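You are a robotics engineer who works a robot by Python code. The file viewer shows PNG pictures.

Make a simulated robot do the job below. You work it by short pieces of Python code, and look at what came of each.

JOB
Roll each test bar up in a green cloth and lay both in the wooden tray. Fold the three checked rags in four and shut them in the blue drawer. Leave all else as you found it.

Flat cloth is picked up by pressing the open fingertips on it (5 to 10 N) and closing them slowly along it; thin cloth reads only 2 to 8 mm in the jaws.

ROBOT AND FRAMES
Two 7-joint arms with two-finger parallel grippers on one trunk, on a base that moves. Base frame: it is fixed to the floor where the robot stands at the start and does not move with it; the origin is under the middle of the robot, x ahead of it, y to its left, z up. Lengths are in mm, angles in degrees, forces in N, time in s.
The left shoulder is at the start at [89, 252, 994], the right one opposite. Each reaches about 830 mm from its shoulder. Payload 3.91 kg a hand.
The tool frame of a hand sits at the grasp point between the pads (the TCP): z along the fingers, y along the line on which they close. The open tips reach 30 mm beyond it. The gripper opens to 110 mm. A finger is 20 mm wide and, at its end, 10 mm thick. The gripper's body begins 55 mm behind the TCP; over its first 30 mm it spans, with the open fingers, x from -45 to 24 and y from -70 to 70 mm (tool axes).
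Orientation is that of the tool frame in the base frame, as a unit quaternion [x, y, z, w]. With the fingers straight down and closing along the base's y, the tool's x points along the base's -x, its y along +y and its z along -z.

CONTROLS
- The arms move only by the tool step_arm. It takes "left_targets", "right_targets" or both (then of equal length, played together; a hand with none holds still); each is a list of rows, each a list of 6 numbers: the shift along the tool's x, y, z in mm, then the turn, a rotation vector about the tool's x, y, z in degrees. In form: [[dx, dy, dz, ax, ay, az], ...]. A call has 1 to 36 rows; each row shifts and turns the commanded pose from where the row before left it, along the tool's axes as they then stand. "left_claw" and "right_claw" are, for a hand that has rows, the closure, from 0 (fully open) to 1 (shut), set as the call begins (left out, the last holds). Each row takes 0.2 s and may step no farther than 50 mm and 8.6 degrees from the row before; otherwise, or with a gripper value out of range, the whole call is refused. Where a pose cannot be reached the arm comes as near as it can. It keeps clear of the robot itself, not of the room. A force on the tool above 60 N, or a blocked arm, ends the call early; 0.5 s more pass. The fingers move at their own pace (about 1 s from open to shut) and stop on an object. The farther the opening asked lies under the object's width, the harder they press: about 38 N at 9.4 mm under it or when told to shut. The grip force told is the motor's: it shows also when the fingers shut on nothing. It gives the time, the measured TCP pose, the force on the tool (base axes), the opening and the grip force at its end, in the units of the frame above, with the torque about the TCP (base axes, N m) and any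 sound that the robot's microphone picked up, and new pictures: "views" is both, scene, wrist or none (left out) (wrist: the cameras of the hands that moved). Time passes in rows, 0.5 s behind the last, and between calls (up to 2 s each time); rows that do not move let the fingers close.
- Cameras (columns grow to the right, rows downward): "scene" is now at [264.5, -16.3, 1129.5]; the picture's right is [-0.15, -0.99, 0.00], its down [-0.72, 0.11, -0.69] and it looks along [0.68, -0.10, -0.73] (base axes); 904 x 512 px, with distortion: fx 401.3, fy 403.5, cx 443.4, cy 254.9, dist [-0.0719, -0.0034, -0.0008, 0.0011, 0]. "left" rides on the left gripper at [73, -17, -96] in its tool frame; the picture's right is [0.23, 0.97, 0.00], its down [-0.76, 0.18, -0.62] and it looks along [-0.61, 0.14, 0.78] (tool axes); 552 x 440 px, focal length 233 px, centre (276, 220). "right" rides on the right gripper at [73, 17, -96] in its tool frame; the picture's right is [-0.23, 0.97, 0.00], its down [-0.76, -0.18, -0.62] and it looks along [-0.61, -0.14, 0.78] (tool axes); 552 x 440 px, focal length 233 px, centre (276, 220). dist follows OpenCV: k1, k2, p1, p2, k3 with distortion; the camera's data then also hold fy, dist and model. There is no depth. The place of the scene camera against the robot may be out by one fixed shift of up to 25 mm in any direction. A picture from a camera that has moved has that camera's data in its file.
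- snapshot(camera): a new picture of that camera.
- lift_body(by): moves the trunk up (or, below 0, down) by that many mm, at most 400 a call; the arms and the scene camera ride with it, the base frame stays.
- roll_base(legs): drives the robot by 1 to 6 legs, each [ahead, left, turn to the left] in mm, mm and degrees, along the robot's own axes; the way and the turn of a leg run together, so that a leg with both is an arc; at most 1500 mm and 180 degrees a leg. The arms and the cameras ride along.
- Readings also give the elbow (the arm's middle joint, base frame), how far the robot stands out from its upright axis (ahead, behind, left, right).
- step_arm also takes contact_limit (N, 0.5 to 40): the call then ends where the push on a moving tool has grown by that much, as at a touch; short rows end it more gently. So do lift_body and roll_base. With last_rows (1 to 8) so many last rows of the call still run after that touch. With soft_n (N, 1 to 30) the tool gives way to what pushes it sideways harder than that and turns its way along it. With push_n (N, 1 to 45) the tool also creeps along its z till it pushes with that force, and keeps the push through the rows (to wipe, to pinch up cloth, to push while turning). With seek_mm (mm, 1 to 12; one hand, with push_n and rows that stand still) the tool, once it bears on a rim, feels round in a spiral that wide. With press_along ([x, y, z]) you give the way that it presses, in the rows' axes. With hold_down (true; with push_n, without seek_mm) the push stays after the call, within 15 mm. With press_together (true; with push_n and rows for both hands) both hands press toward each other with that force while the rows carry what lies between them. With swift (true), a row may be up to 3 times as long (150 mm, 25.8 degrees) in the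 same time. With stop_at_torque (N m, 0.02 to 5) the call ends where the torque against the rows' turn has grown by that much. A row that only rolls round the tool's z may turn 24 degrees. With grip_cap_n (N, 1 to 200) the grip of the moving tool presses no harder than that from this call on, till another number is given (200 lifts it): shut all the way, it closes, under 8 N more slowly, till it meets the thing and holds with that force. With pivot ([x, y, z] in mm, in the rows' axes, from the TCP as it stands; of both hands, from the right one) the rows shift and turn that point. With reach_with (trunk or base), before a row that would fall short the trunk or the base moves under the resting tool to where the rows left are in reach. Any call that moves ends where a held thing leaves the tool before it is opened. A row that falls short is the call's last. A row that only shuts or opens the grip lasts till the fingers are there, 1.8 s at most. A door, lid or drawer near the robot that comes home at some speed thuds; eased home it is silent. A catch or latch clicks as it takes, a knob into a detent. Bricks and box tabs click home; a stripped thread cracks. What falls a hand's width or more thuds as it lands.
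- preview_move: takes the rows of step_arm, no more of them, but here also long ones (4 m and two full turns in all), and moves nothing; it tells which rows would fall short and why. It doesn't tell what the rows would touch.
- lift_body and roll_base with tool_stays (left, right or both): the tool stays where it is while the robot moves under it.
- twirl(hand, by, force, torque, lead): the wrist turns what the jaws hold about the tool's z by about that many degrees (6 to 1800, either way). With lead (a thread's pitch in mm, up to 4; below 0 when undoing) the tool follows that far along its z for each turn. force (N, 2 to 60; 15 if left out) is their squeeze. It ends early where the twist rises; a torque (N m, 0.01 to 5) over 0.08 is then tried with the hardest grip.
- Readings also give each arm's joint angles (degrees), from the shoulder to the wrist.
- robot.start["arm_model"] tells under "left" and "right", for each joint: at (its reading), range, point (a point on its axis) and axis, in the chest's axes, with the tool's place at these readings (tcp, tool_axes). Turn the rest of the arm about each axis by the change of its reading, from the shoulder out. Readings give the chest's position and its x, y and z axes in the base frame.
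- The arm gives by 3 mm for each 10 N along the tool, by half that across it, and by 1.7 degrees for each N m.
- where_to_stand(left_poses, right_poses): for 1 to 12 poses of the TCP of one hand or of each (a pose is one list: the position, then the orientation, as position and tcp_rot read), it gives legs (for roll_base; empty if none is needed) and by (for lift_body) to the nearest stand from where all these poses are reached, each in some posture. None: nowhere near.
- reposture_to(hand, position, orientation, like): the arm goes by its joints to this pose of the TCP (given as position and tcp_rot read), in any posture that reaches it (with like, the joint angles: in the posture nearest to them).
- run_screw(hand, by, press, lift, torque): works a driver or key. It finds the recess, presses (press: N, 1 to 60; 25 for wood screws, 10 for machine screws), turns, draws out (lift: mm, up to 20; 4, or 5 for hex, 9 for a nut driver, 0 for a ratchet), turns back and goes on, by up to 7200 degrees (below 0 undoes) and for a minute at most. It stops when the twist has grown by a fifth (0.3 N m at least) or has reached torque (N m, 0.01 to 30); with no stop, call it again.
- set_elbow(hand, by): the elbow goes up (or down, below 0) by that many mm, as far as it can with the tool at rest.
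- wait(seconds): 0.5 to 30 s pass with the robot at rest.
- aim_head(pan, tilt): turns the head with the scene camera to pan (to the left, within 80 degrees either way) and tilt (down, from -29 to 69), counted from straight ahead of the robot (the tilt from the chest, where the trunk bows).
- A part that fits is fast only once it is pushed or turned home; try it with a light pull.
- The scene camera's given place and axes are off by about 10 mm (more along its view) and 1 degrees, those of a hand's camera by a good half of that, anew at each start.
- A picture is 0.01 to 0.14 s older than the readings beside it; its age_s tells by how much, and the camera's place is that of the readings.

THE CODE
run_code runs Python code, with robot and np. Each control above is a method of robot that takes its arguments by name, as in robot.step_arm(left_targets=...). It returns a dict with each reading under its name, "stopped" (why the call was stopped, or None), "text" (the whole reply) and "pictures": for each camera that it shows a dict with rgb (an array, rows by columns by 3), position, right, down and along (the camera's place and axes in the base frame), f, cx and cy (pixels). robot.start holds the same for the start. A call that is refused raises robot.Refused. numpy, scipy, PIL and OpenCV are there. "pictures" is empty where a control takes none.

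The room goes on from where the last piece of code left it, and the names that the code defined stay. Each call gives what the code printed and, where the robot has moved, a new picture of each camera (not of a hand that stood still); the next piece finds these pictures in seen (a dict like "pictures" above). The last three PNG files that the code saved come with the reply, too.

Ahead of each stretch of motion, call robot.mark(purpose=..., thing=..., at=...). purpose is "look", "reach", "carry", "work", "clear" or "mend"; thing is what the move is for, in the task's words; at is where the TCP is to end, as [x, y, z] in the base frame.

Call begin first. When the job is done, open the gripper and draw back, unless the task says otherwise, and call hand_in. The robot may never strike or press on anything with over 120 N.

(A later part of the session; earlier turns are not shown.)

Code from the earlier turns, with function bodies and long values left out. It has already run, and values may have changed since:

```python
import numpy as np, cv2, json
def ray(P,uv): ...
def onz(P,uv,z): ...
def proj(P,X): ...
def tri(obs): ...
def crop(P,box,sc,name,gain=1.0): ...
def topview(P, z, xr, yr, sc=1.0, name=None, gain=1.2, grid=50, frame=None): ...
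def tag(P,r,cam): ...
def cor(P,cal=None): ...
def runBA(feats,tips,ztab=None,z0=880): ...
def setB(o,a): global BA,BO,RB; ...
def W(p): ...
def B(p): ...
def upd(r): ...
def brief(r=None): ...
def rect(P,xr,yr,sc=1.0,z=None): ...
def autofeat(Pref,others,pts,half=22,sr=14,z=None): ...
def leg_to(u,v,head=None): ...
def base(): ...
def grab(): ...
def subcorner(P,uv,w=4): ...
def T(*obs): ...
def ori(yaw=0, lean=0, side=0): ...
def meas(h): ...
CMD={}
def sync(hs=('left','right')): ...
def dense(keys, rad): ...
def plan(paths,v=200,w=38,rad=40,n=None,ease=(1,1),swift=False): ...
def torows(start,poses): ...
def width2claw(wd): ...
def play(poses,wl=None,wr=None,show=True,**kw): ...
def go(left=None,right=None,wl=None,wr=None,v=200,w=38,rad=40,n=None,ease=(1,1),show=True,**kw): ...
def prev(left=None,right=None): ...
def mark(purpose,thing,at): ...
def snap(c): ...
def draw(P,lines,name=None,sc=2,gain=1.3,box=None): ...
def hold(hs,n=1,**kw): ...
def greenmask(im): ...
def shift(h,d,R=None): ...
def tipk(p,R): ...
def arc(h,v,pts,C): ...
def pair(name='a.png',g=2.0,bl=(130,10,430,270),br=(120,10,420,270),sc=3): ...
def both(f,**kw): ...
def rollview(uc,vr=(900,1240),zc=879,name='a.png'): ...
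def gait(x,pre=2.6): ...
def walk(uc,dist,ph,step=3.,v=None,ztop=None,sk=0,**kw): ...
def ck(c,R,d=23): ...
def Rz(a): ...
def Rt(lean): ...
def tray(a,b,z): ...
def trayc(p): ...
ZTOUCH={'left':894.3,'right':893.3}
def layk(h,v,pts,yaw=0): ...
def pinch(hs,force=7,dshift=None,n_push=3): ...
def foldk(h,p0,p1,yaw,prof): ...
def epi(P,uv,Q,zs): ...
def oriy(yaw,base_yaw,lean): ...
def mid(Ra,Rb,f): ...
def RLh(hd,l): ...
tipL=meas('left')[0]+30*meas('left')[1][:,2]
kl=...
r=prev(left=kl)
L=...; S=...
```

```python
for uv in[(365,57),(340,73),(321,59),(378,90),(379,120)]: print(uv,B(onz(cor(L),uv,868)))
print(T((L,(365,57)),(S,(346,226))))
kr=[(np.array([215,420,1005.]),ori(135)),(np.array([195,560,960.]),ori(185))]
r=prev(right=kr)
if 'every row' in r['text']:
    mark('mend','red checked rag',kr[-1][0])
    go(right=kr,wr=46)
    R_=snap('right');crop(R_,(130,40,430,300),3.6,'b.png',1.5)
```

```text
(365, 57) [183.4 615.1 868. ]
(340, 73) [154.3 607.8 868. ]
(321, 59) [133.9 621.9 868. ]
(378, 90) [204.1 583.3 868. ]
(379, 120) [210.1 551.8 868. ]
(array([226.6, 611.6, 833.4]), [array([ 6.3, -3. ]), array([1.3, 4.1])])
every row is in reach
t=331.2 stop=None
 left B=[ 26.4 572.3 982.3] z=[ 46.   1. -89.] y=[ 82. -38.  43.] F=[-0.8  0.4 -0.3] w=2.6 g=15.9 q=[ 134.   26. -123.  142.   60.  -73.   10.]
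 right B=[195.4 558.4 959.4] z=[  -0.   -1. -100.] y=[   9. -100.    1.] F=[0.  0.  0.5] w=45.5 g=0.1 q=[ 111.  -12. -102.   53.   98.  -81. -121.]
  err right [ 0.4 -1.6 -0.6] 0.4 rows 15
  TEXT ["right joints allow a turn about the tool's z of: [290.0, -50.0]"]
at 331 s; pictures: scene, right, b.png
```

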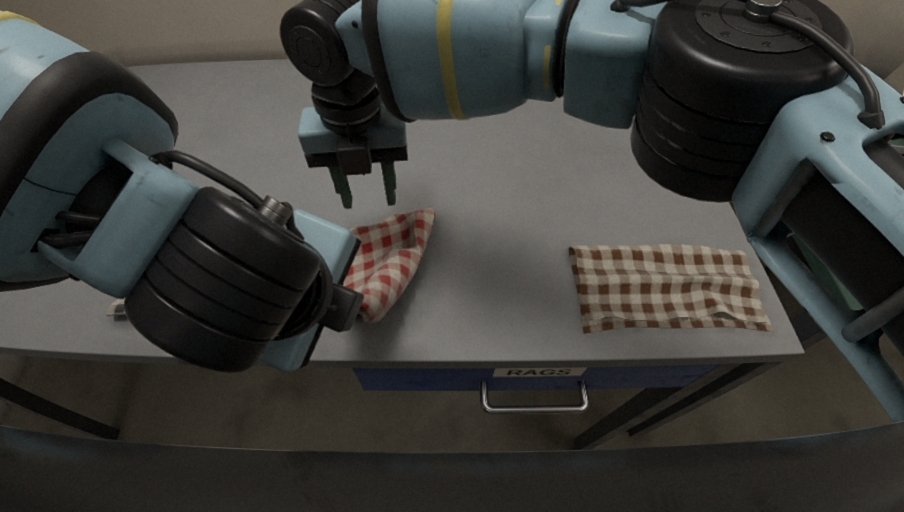

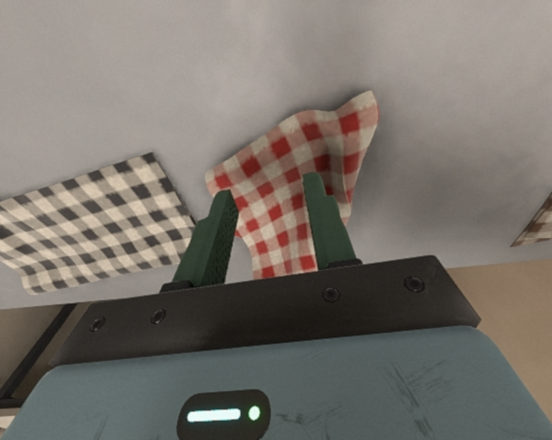

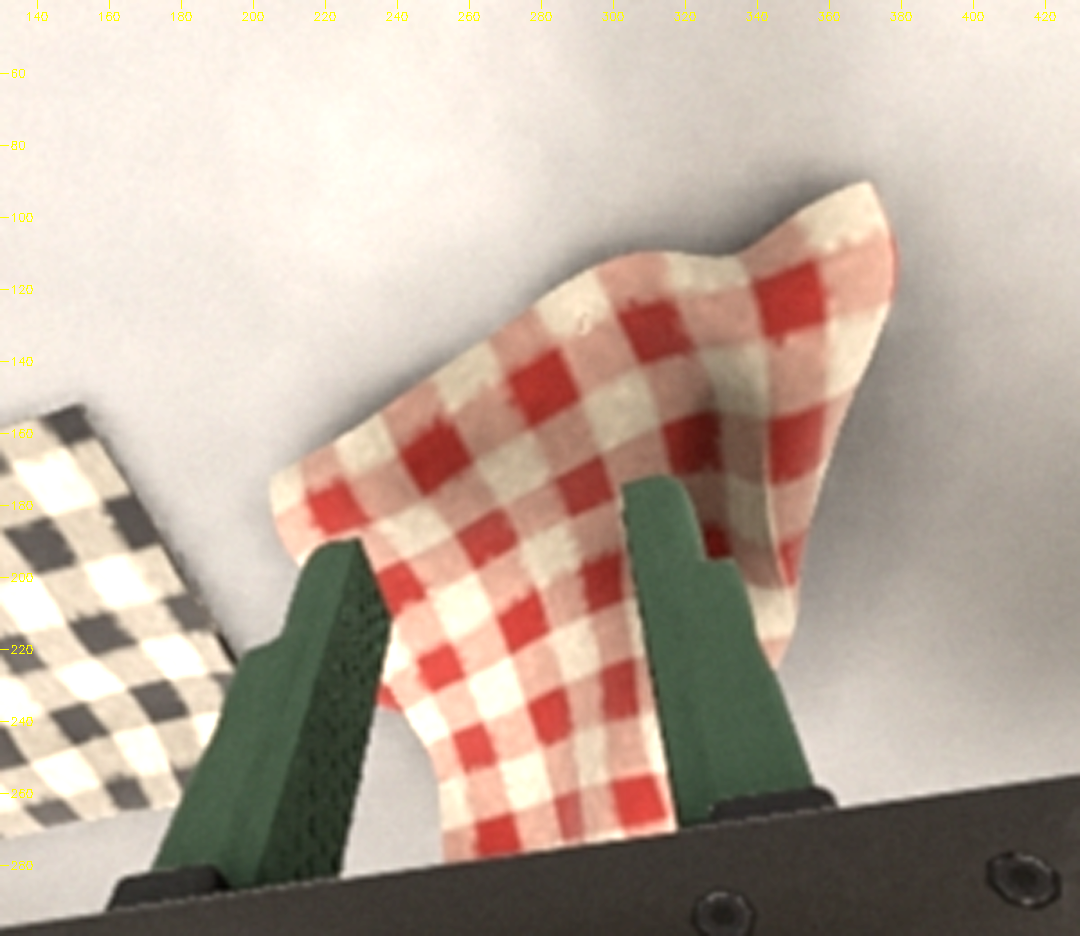

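```python
L=snap('left')
crop(L,(290,40,400,150),9,'a.png',1.3)
for nm,a,b_ in[('R1',(223,180),(366,80)),('R2',(250,166),(373,105)),('R3',(241,203),(341,93)),('R4',(266,188),(349,121)),('D',(205,172),(365,56))]:
    print(nm,T((R_,a),(L,b_)))
for uv in[(205,172),(237,155),(275,126)]: print(B(onz(cor(R_),uv,864)))
```

```text
R1 (array([180.7, 600. , 874.6]), [array([2.9, 0.4]), array([ 1.1, -3. ])])
R2 (array([191.1, 574.7, 875.3]), [array([1.8, 0.3]), array([ 0.5, -1.6])])
R3 (array([153. , 592.7, 871. ]), [array([0.5, 0.1]), array([ 0.1, -0.6])])
R4 (array([165.1, 565.3, 869.8]), [array([1.8, 0.4]), array([ 0.4, -1.8])])
D (array([186.3, 617.5, 865.6]), [array([2. , 0.2]), array([ 0.9, -2.2])])
[186.  619.9 864. ]
[197.9 587.3 864. ]
[217.6 551.6 864. ]
at 331 s; pictures: a.png
```

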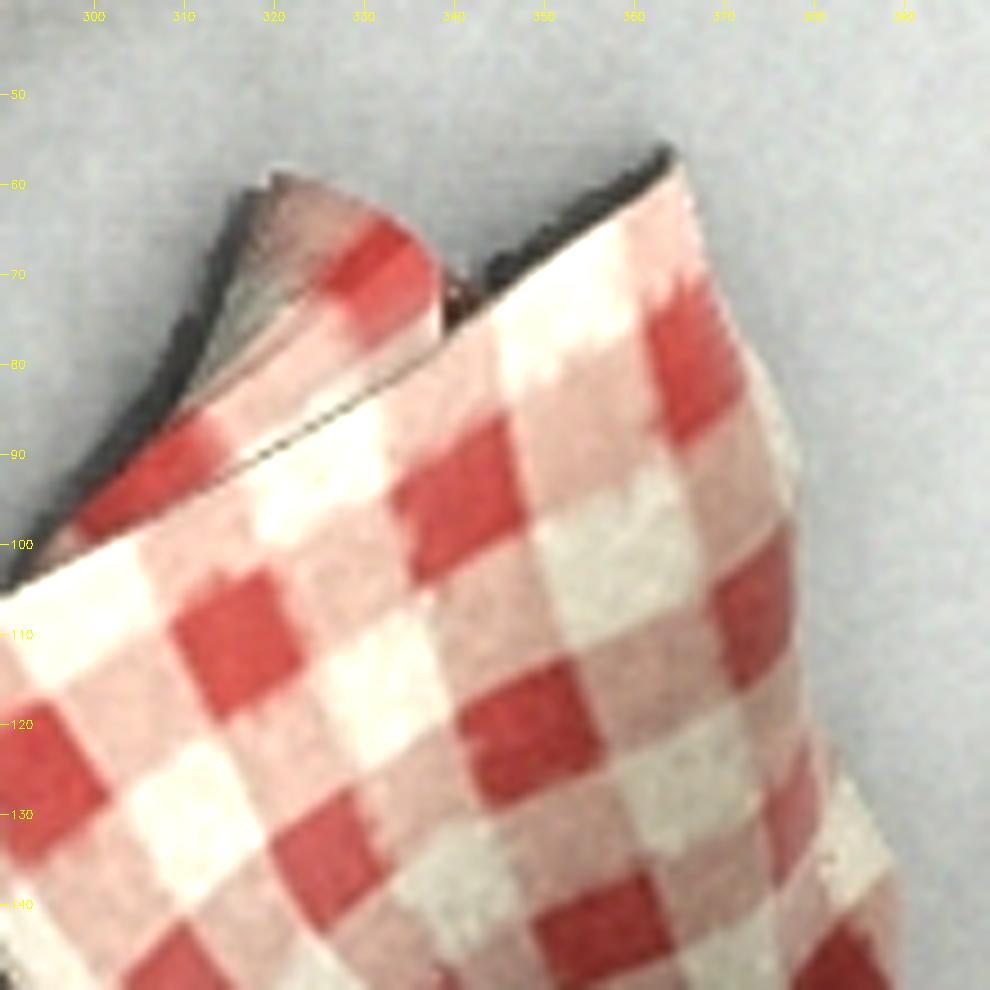

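```python
kr=[(np.array([197,594.5,912.]),ori(194)),(np.array([188,592.5,ZTOUCH['right']+0.7]),ori(194))]
r=prev(right=kr)
if 'every row' in r['text']:
    mark('mend','red checked rag',kr[-1][0])
    go(right=kr,v=80,rad=10)
    R_=snap('right');crop(R_,(170,100,390,280),4.5,'b.png',1.5)
    L=snap('left');crop(L,(290,20,420,150),7,'a.png',1.3)
```

```text
right hand would fall short: row 1, 2 (row 1: the arm would meet the robot's body; short by 20.0 mm and 3.0 degrees; the last pose is in reach with the trunk moved by -100.0 mm; with reach_with the robot looks for a place from which the rows are in reach)
at 331 s; pictures: scene
```

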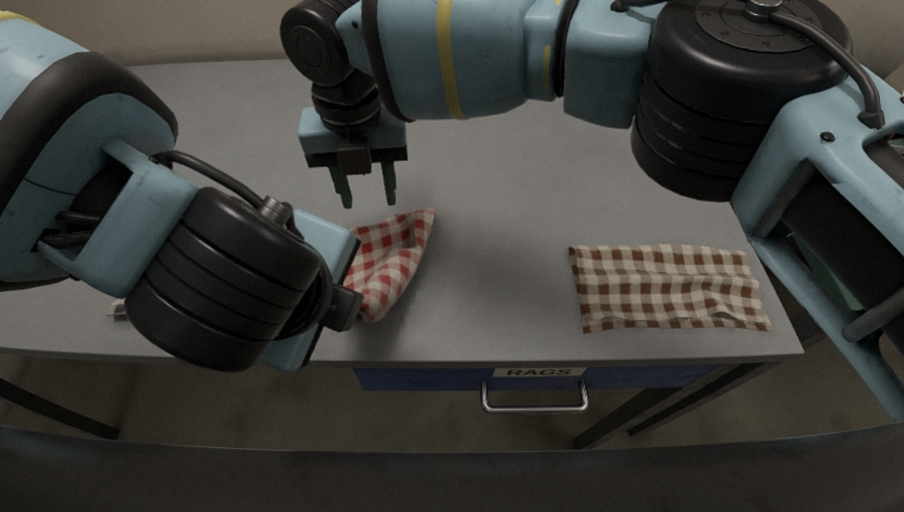

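```python
mark('mend','red checked rag',[188,592,894])
r=upd(robot.roll_base(legs=[leg_to(-332,516)],tool_stays='left'));sync();print(base(),r['stopped']);brief()
R_=snap('right');print([B(onz(cor(R_),uv,864)) for uv in[(205,172)]])
r=prev(right=kr)
draw(R_,[[[186,619.9,864]],[[197.9,587.3,864]],[[217.6,551.6,864]]],'d.png',sc=3,gain=1.4,box=(150,40,480,300));
```

```text
(array([-331.2,  515.1]), np.float64(0.09)) None
t=333.1 stop=None
 left B=[ 26.  572.7 981.8] z=[ 46.   1. -89.] y=[ 82. -38.  43.] F=[-0.8  0.2 -0.5] w=2.6 g=15.9 q=[ 131.   14. -118.  135.   65.  -75.   13.]
 right B=[195.2 618.8 959.5] z=[   0.   -1. -100.] y=[   9. -100.    1.] F=[ 0.  -0.1  0.5] w=45.5 g=0.0 q=[ 111.  -11. -102.   53.   98.  -81. -121.]
[array([186.4, 680.4, 864. ])]
every row is in reach
at 333 s; pictures: scene, right, d.png
```

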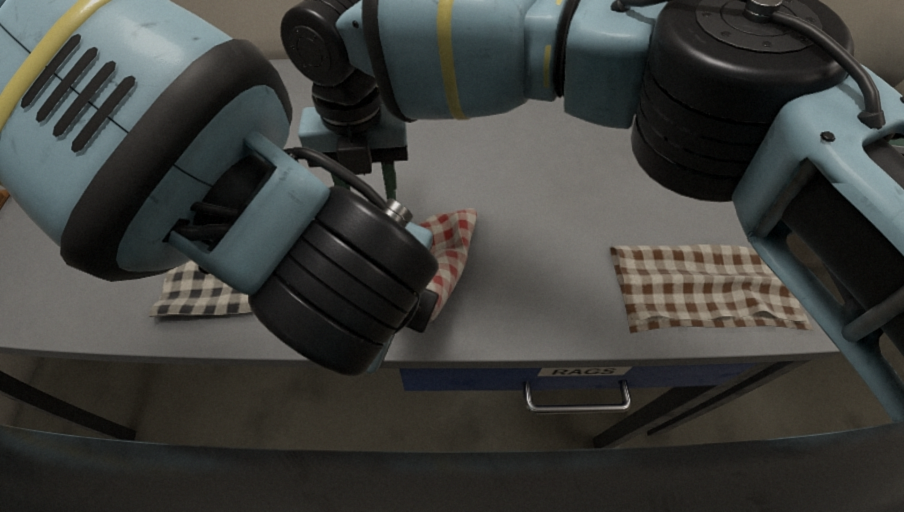

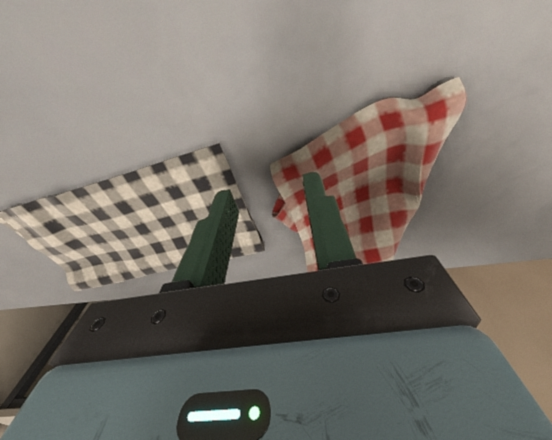

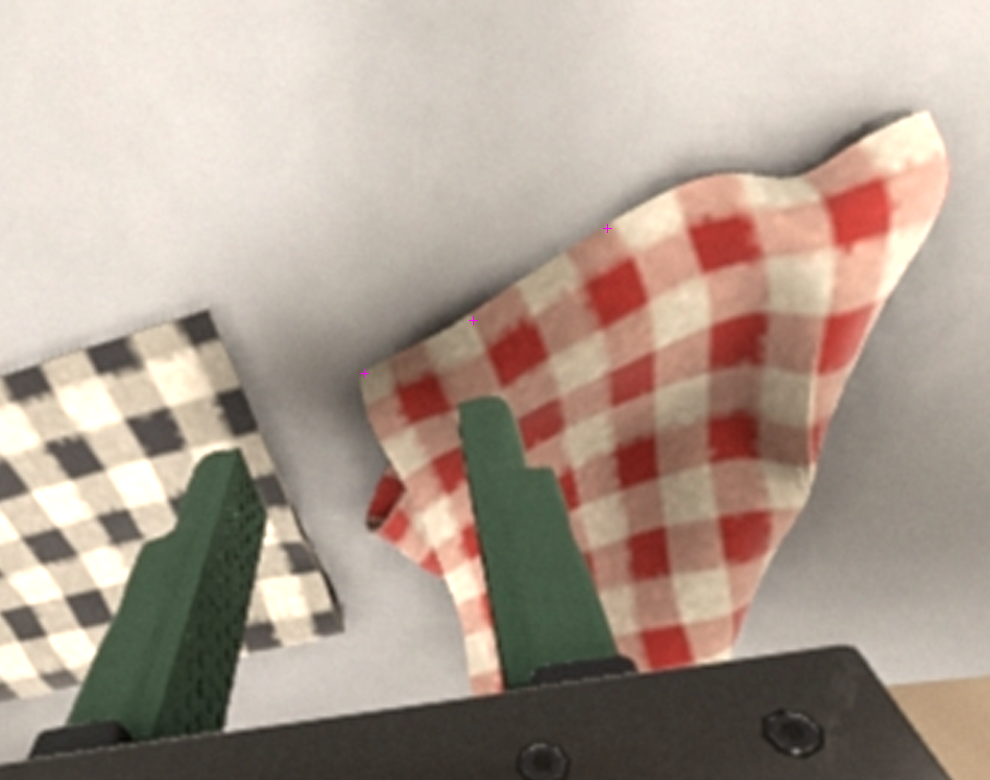

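```python
kr=[(np.array([198,595.5,925.]),ori(194)),(np.array([197,594.5,910.]),ori(194)),(np.array([187,592,ZTOUCH['right']+0.7]),ori(194))]
go(right=kr,v=80,rad=10)
R_=snap('right');crop(R_,(170,100,390,280),4.5,'b.png',1.5)
L=snap('left');crop(L,(290,20,420,150),7,'a.png',1.3)
```

```text
t=334.8 stop=None
 left B=[ 26.1 572.5 982.1] z=[ 46.   1. -89.] y=[ 82. -38.  43.] F=[-0.9  0.  -0.5] w=2.6 g=15.7 q=[ 131.   14. -118.  135.   65.  -75.   13.]
 right B=[187.3 592.  895.1] z=[   0.    0. -100.] y=[ 24. -97.  -0.] F=[ 0.3 -0.6  3.5] w=45.5 g=0.0 q=[ 105.   -6. -104.   60.   93.  -75. -128.]
  err right [ 0.3 -0.   1.1] 0.2 rows 7
  TEXT ["right joints allow a turn about the tool's z of: [300.0, -40.0]"]
at 335 s; pictures: scene, right, b.png, a.png
```

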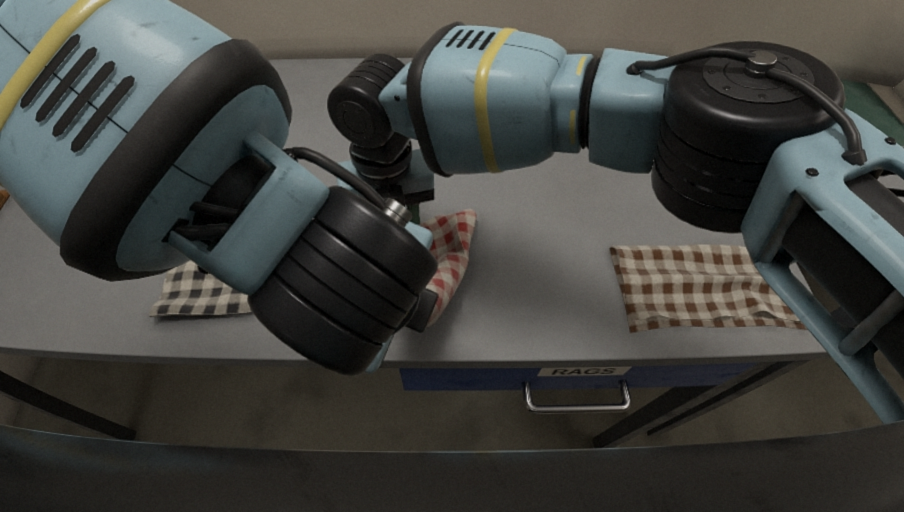

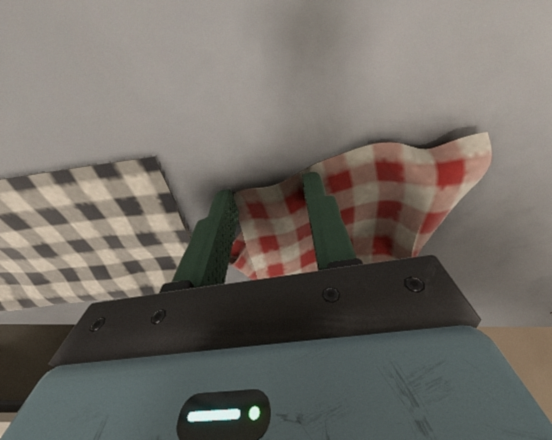

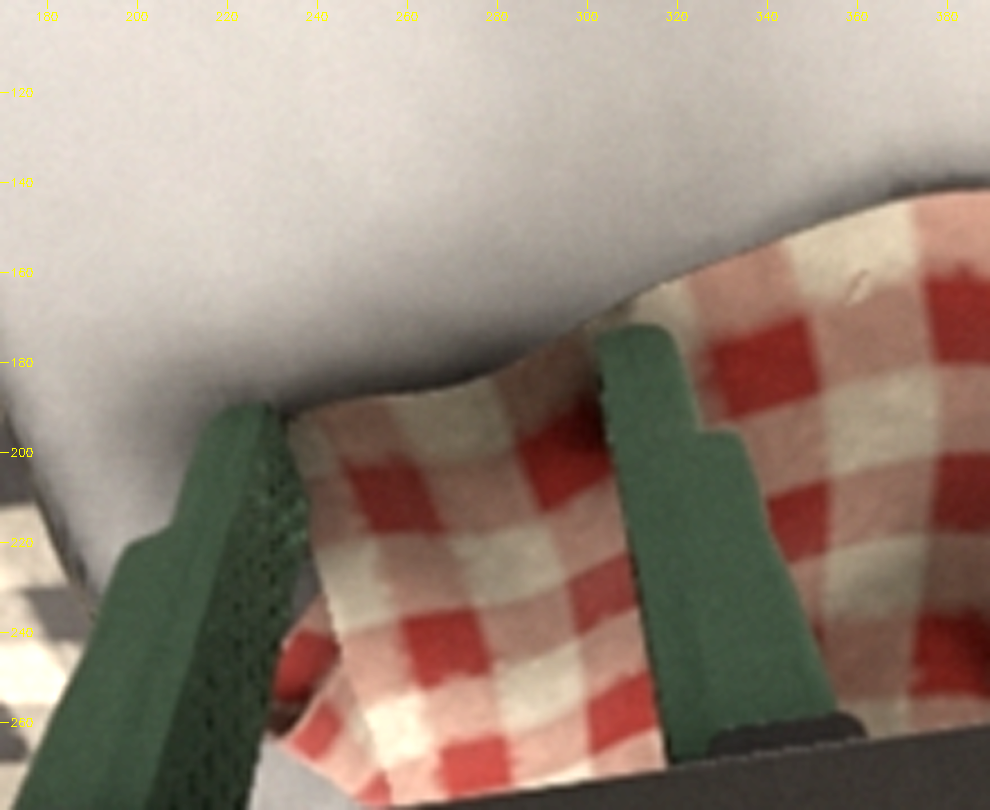

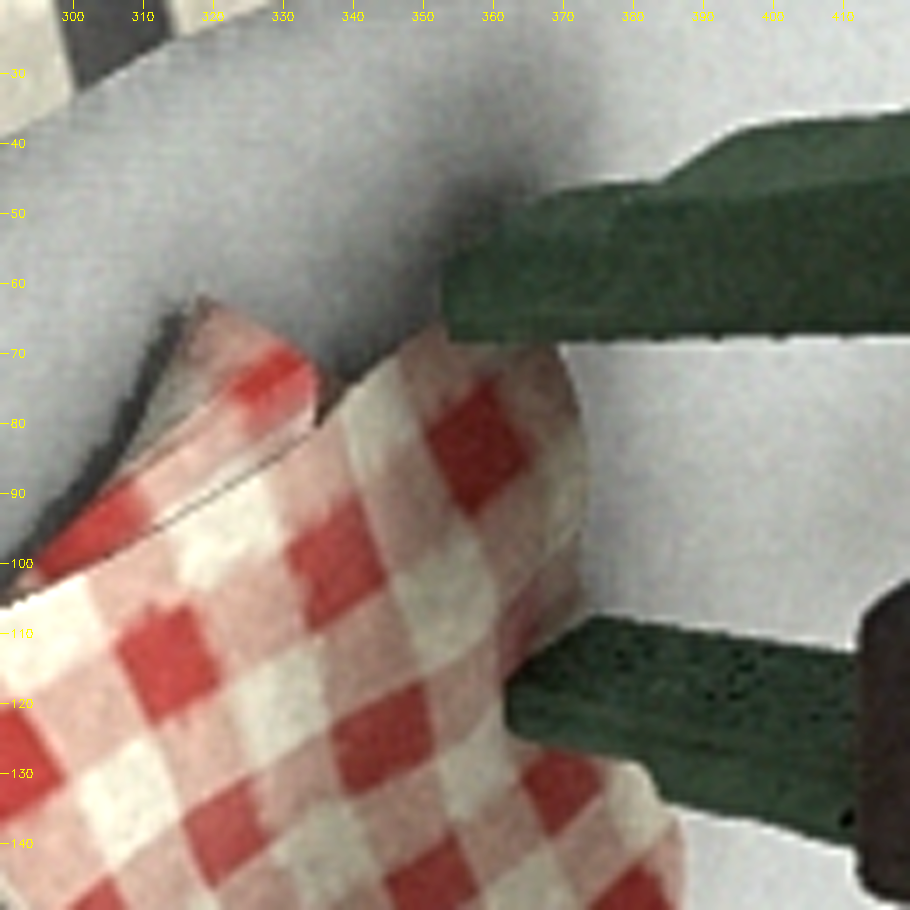

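```python
pinch(['right'],7,{'right':[2,-12,0]},n_push=2)
R_=snap('right');crop(R_,(170,100,390,280),4.5,'b.png',1.5)
L=snap('left');crop(L,(290,20,420,150),7,'a.png',1.3)
```

```text
TEXT ["right joints allow a turn about the tool's z of: [300.0, -40.0]"]
t=336.7 stop=None
 left B=[ 25.9 572.3 981.8] z=[ 46.   1. -89.] y=[ 82. -38.  43.] F=[-0.7  0.3 -0.5] w=2.6 g=15.6 q=[ 131.   14. -118.  135.   65.  -75.   13.]
 right B=[189.8 579.1 895.2] z=[  -0.   -0. -100.] y=[ 24. -97.   0.] F=[ 0.9 -0.6  8. ] w=4.1 g=13.3 q=[ 105.   -4. -104.   61.   92.  -76. -128.]
  err right [0. 0. 0.] 0.0 rows 4
  TEXT ["right joints allow a turn about the tool's z of: [300.0, -40.0]"]
closing took 1.1
at 337 s; pictures: scene, right, b.png, a.png
```

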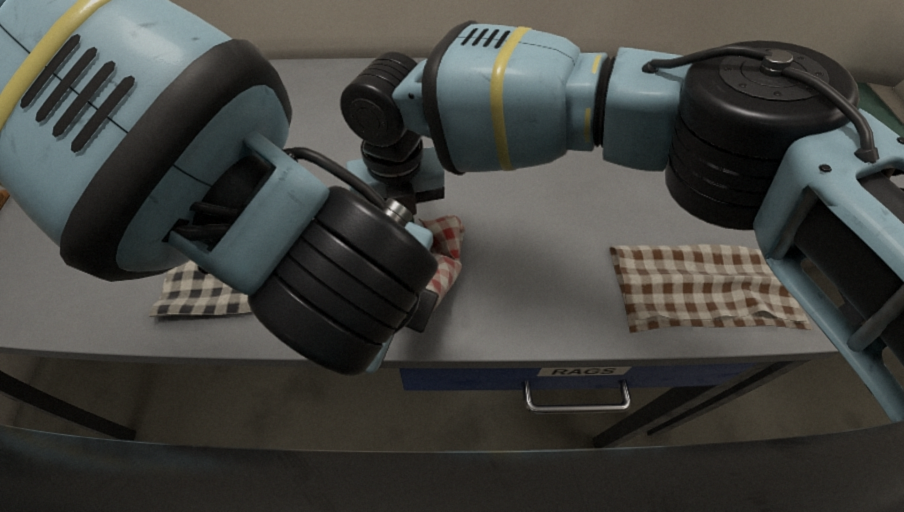

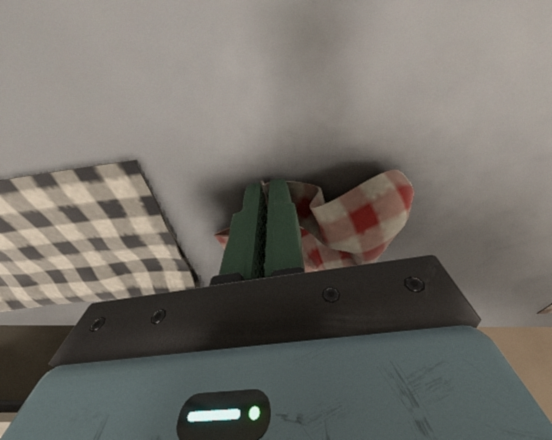

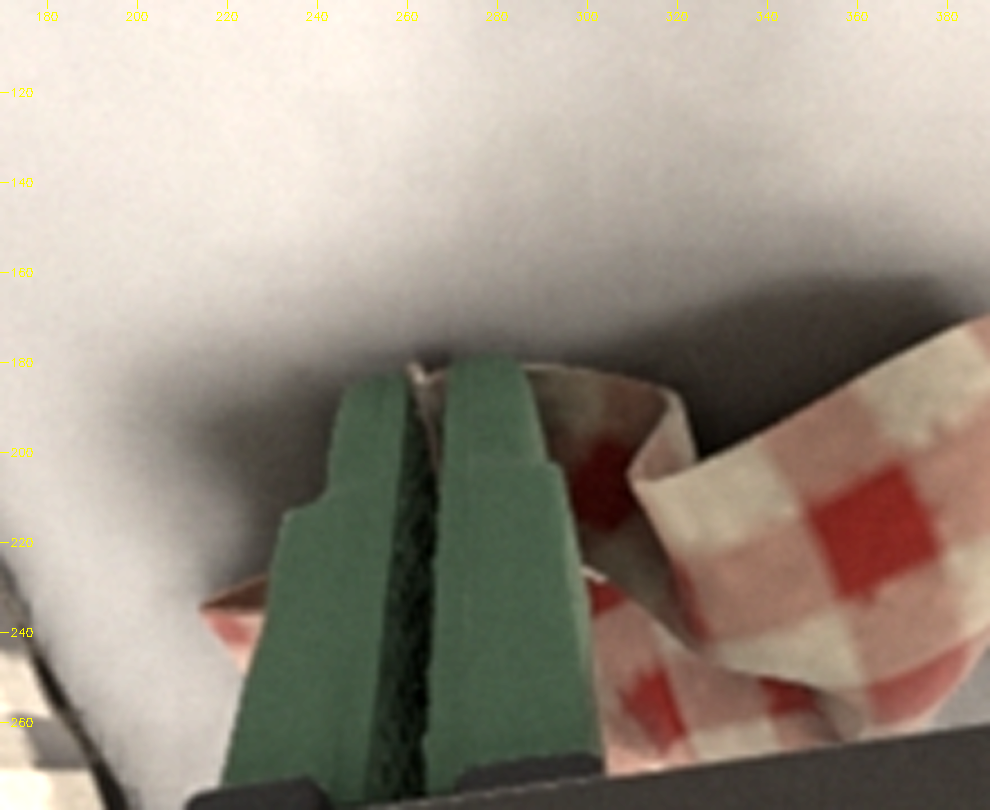

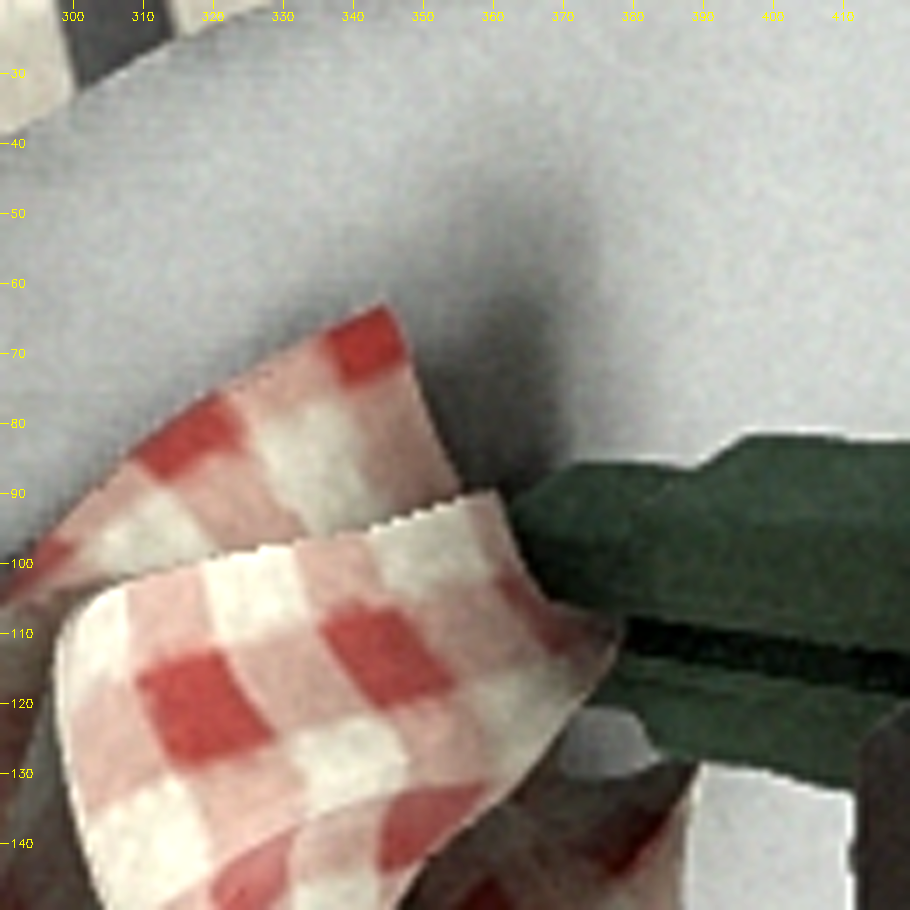

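```python
R0l=CMD['left'][1];R1l=ori(-180,-62)
kl=[tipk([45,575,975],R0l),tipk([75,585,1030],mid(R0l,R1l,.3)),tipk([135,575,1105],mid(R0l,R1l,.65)),tipk([195,545,1165],R1l)]
kr=[tipk([192,565,905],ori(188)),tipk([205,490,985],ori(158)),tipk([208,410,1068],ori(122,-5)),tipk([195,354,1132],ori(90,-10))]
r=prev(left=kl,right=kr)
if 'every row' in r['text']:
    mark('mend','red checked rag',kr[-1][0])
    go(left=kl,right=kr,v=170,w=38,rad=40)
    S=snap('scene');R_=snap('right');L=snap('left')
    crop(S,(300,0,700,300),3,'a.png',1.8)
    crop(R_,(170,60,390,280),4,'b.png',1.5)
```

```text
every row is in reach
t=340.7 stop=None
 left B=[ 169.1  543.6 1179.4] z=[ 88.  -0. -47.] y=[  -0. -100.    0.] F=[-0.6 -3.3 -1. ] w=2.6 g=15.4 q=[ 152.   13. -116.  120.   56.  -75.  -64.]
 right B=[ 188.5  354.7 1160.7] z=[ 18.   0. -98.] y=[-98.  -0. -18.] F=[0.3 3.1 0.3] w=3.7 g=13.2 q=[135.  34. -99.  96. 102. -88. -30.]
  err left [ 0.6 -1.4  0.3] 0.2 rows 17
  err right [-1.3  0.7 -0.8] 0.3 rows 17
  TEXT ["left joints allow a turn about the tool's z of: [90.0, -280.0]", "right joints allow a turn about the tool's z of: [220.0, -140.0]"]
at 341 s; pictures: scene, right, left, a.png, b.png
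```

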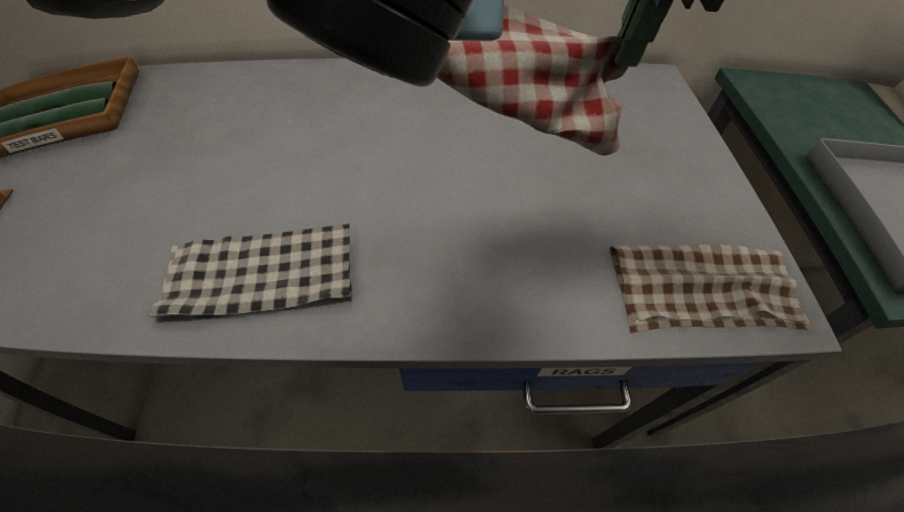

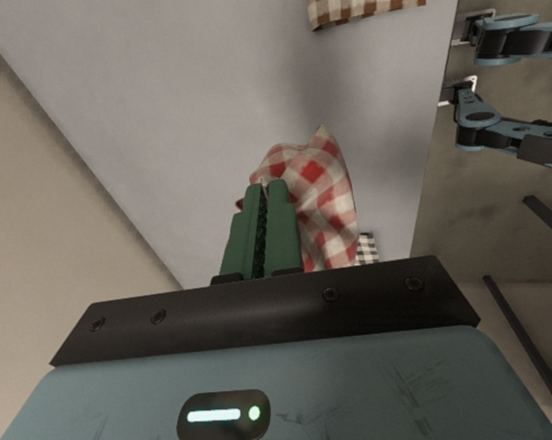

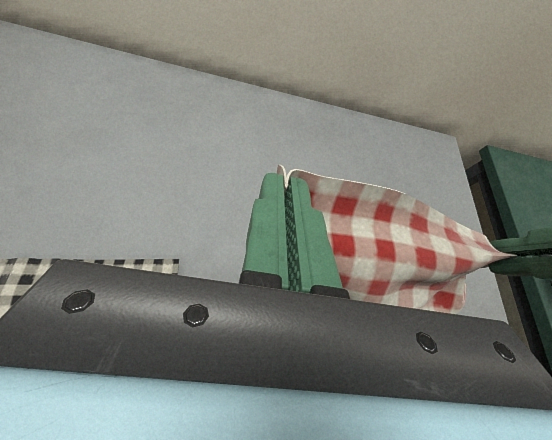

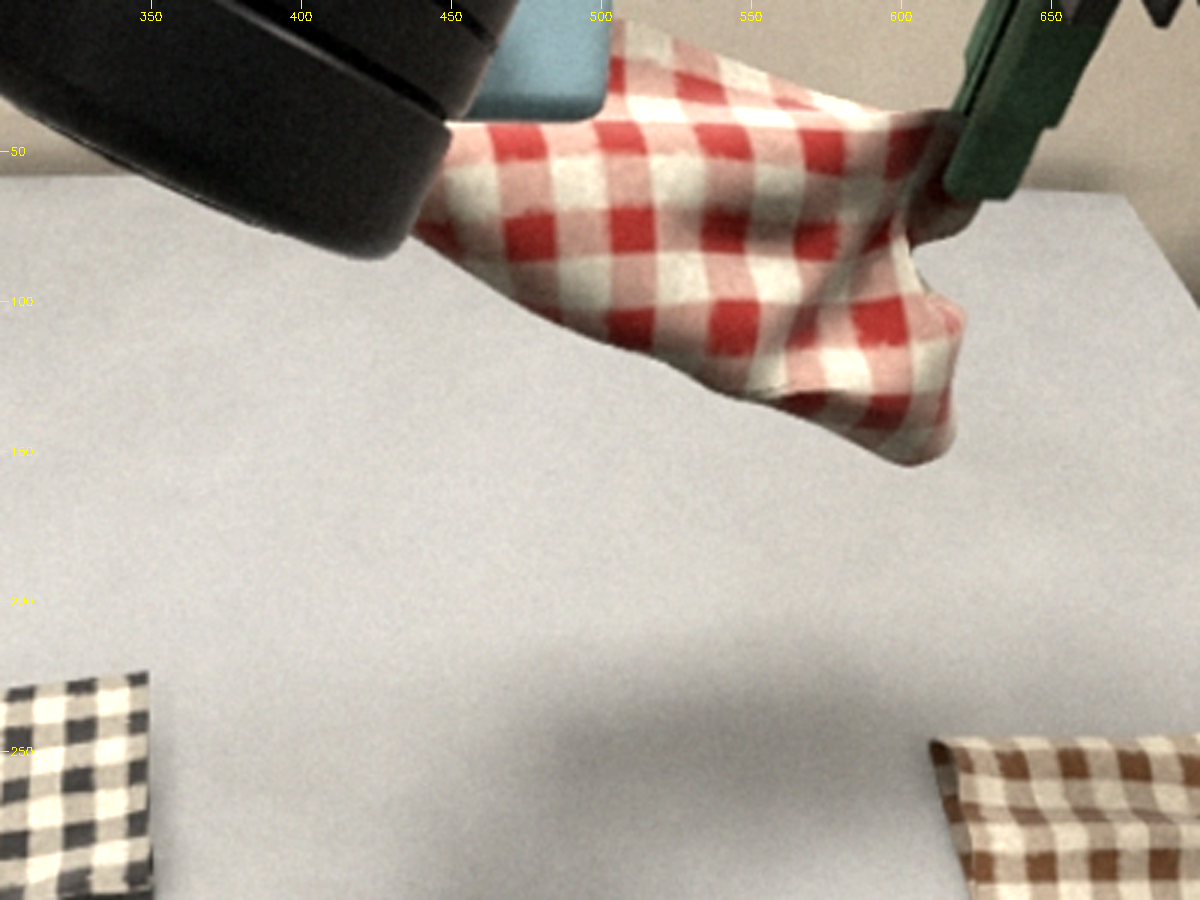

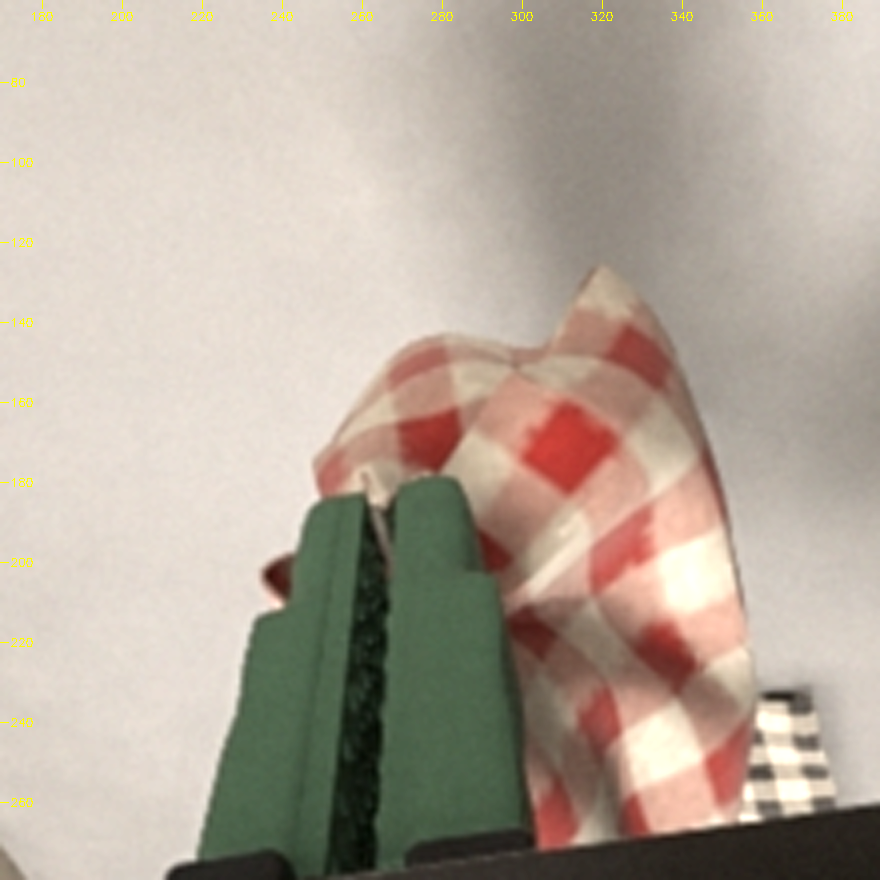

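```python
pts=[(120,175,-50,-8),(105,125,-42,-4),(135,70,-28,0),(185,14,-8,0)]
kl=[tipk([u+4,543,863+h+(33 if h>100 else 25 if h>50 else 6)],ori(-180,ll)) for u,h,ll,lr in pts]
kr=[tipk([u-(0 if h>50 else 12),355,863+h-(0 if h>50 else 9)],ori(90,lr)) for u,h,ll,lr in pts]
r=prev(left=kl,right=kr)
if 'every row' in r['text']:
    mark('mend','red checked rag',kr[-1][0])
    go(left=kl,right=kr,v=160,rad=40)
    S=snap('scene');R_=snap('right');L=snap('left')
    _=topview(cor(S),866,(0,300),(260,660),2.6,'t.png',grid=20,frame=W,gain=1.6)
    crop(R_,(130,60,430,280),3.5,'b.png',1.5)
```

```text
every row is in reach
t=344.7 stop=None
 left B=[184.9 542.2 913. ] z=[ 14.   0. -99.] y=[  -0. -100.   -0.] F=[-0.6 -0.2 -0.1] w=2.6 g=15.2 q=[ 119.    9. -119.   86.   93.  -61. -104.]
 right B=[173.2 356.6 900.8] z=[   0.    0. -100.] y=[-100.   -1.   -0.] F=[ 0.5 -0.2  9.8] w=4.1 g=14.4 q=[ 111.   32. -110.   94.   90.  -71.  -28.]
  err left [ 0.1 -0.8  0.3] 0.2 rows 12
  err right [0.2 1.6 2.8] 0.3 rows 12
  TEXT ["left joints allow a turn about the tool's z of: [60.0, -280.0]", "right joints allow a turn about the tool's z of: [200.0, -140.0]"]
at 345 s; pictures: scene, right, left, t.png, b.png
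```

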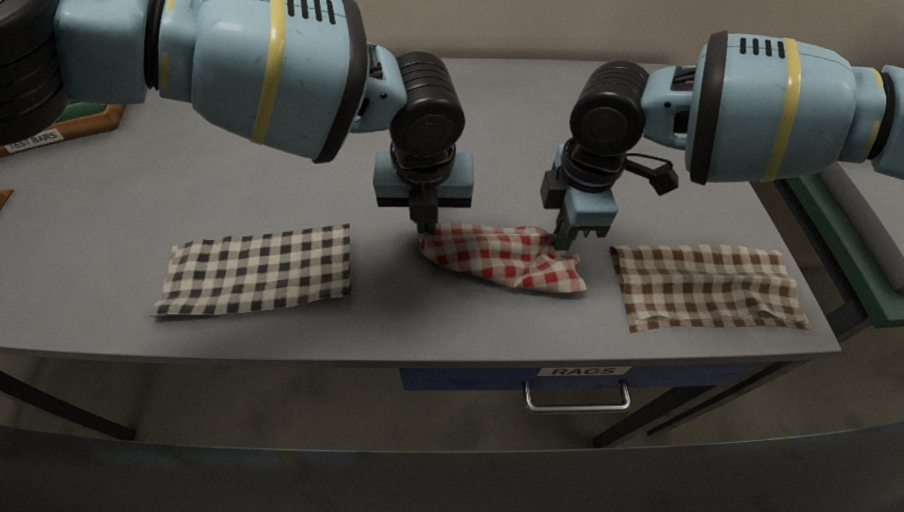

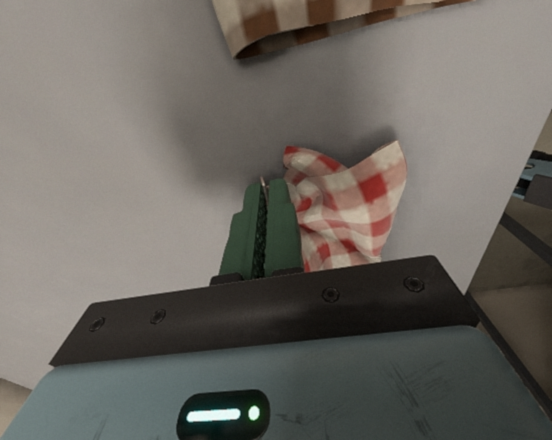

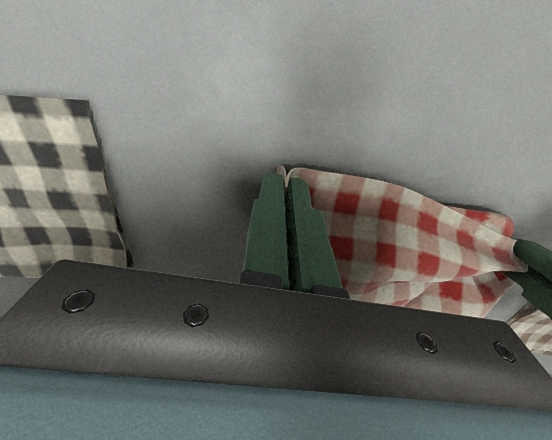

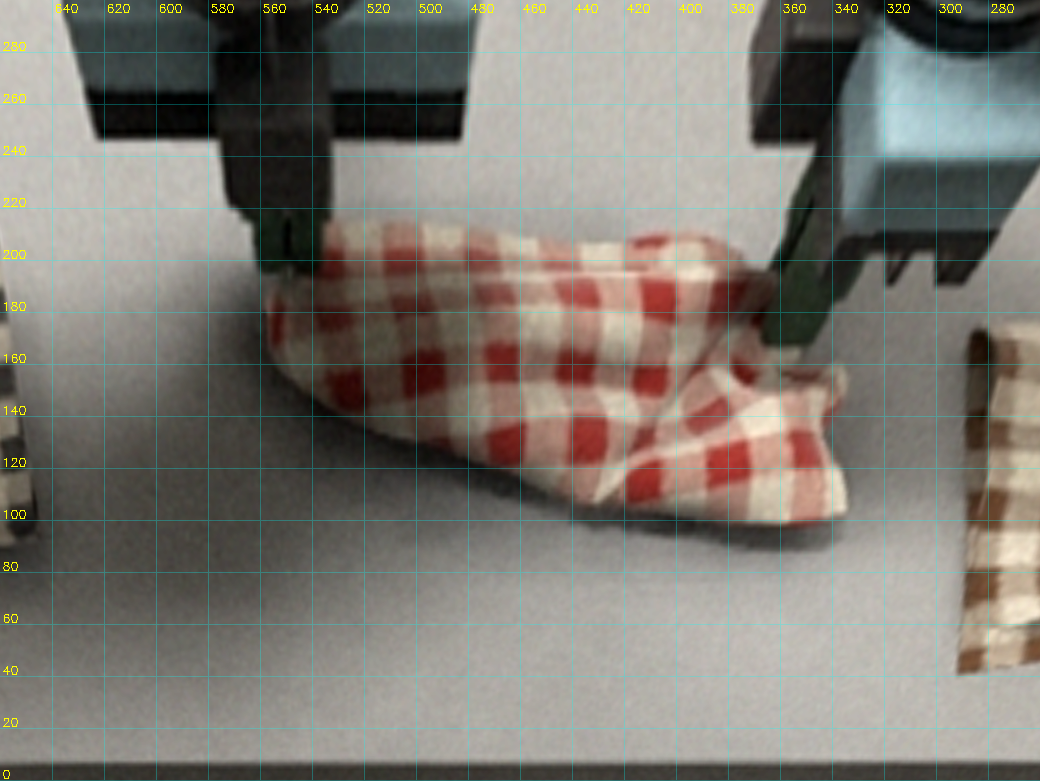

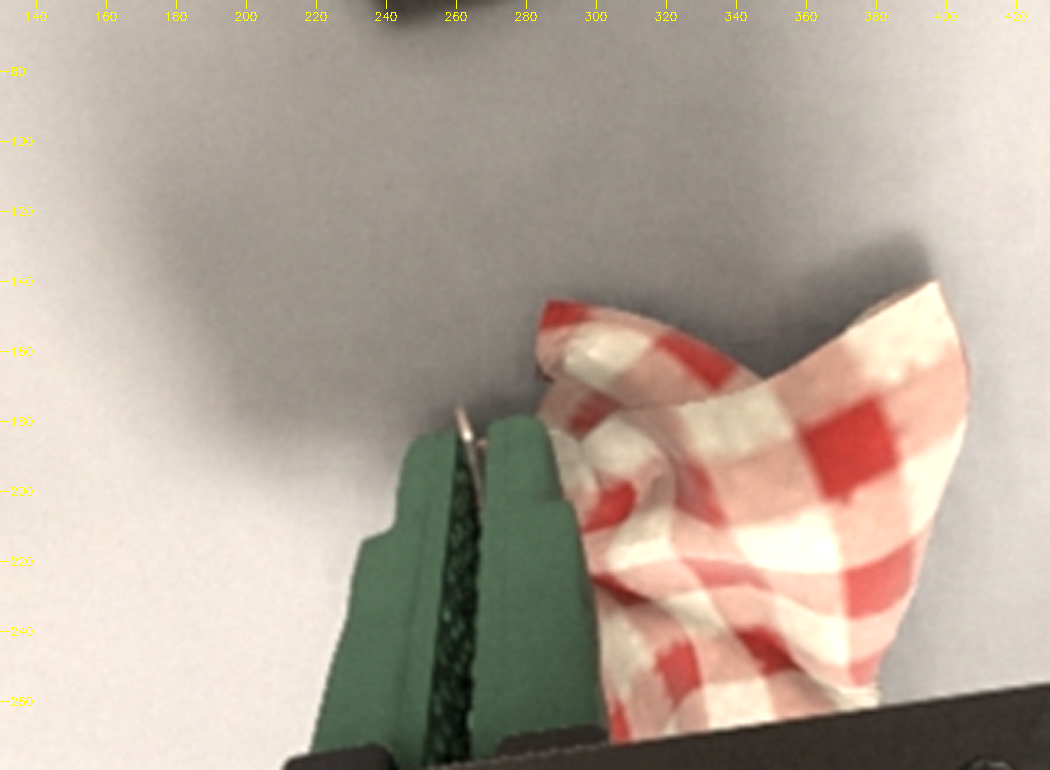

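```python
mark('mend','red checked rag',[195,352,950])
Rr=ori(90)
play({'right':[(np.array(p,float),Rr) for p in[(181,355,900),(191,355,901),(195,355,908),(195,354,925),(195,352,942),(195,350,950)]]},wr=46,grip_cap_n=200)
S=snap('scene');R_=snap('right');L=snap('left')
_=topview(cor(S),866,(40,280),(280,600),3.4,'t.png',grid=20,frame=W,gain=1.6)
crop(R_,(190,80,430,280),4.5,'b.png',1.5)
crop(L,(270,130,552,330),4,'a.png',1.5)
```

```text
t=346.4 stop=None
 left B=[185.4 542.3 913. ] z=[ 14.   0. -99.] y=[  -0. -100.   -0.] F=[-0.7  0.5 -0.4] w=2.6 g=15.1 q=[ 119.    9. -119.   86.   93.  -61. -104.]
 right B=[194.5 350.3 949. ] z=[  -0.    0. -100.] y=[-100.   -1.    0.] F=[-0.  -0.2  0.5] w=45.9 g=0.1 q=[ 115.   32. -107.   91.   94.  -75.  -32.]
  err right [-0.5  0.3 -1. ] 0.3 rows 6
  TEXT ["right joints allow a turn about the tool's z of: [200.0, -140.0]"]
at 346 s; pictures: scene, right, t.png, b.png, a.png
```

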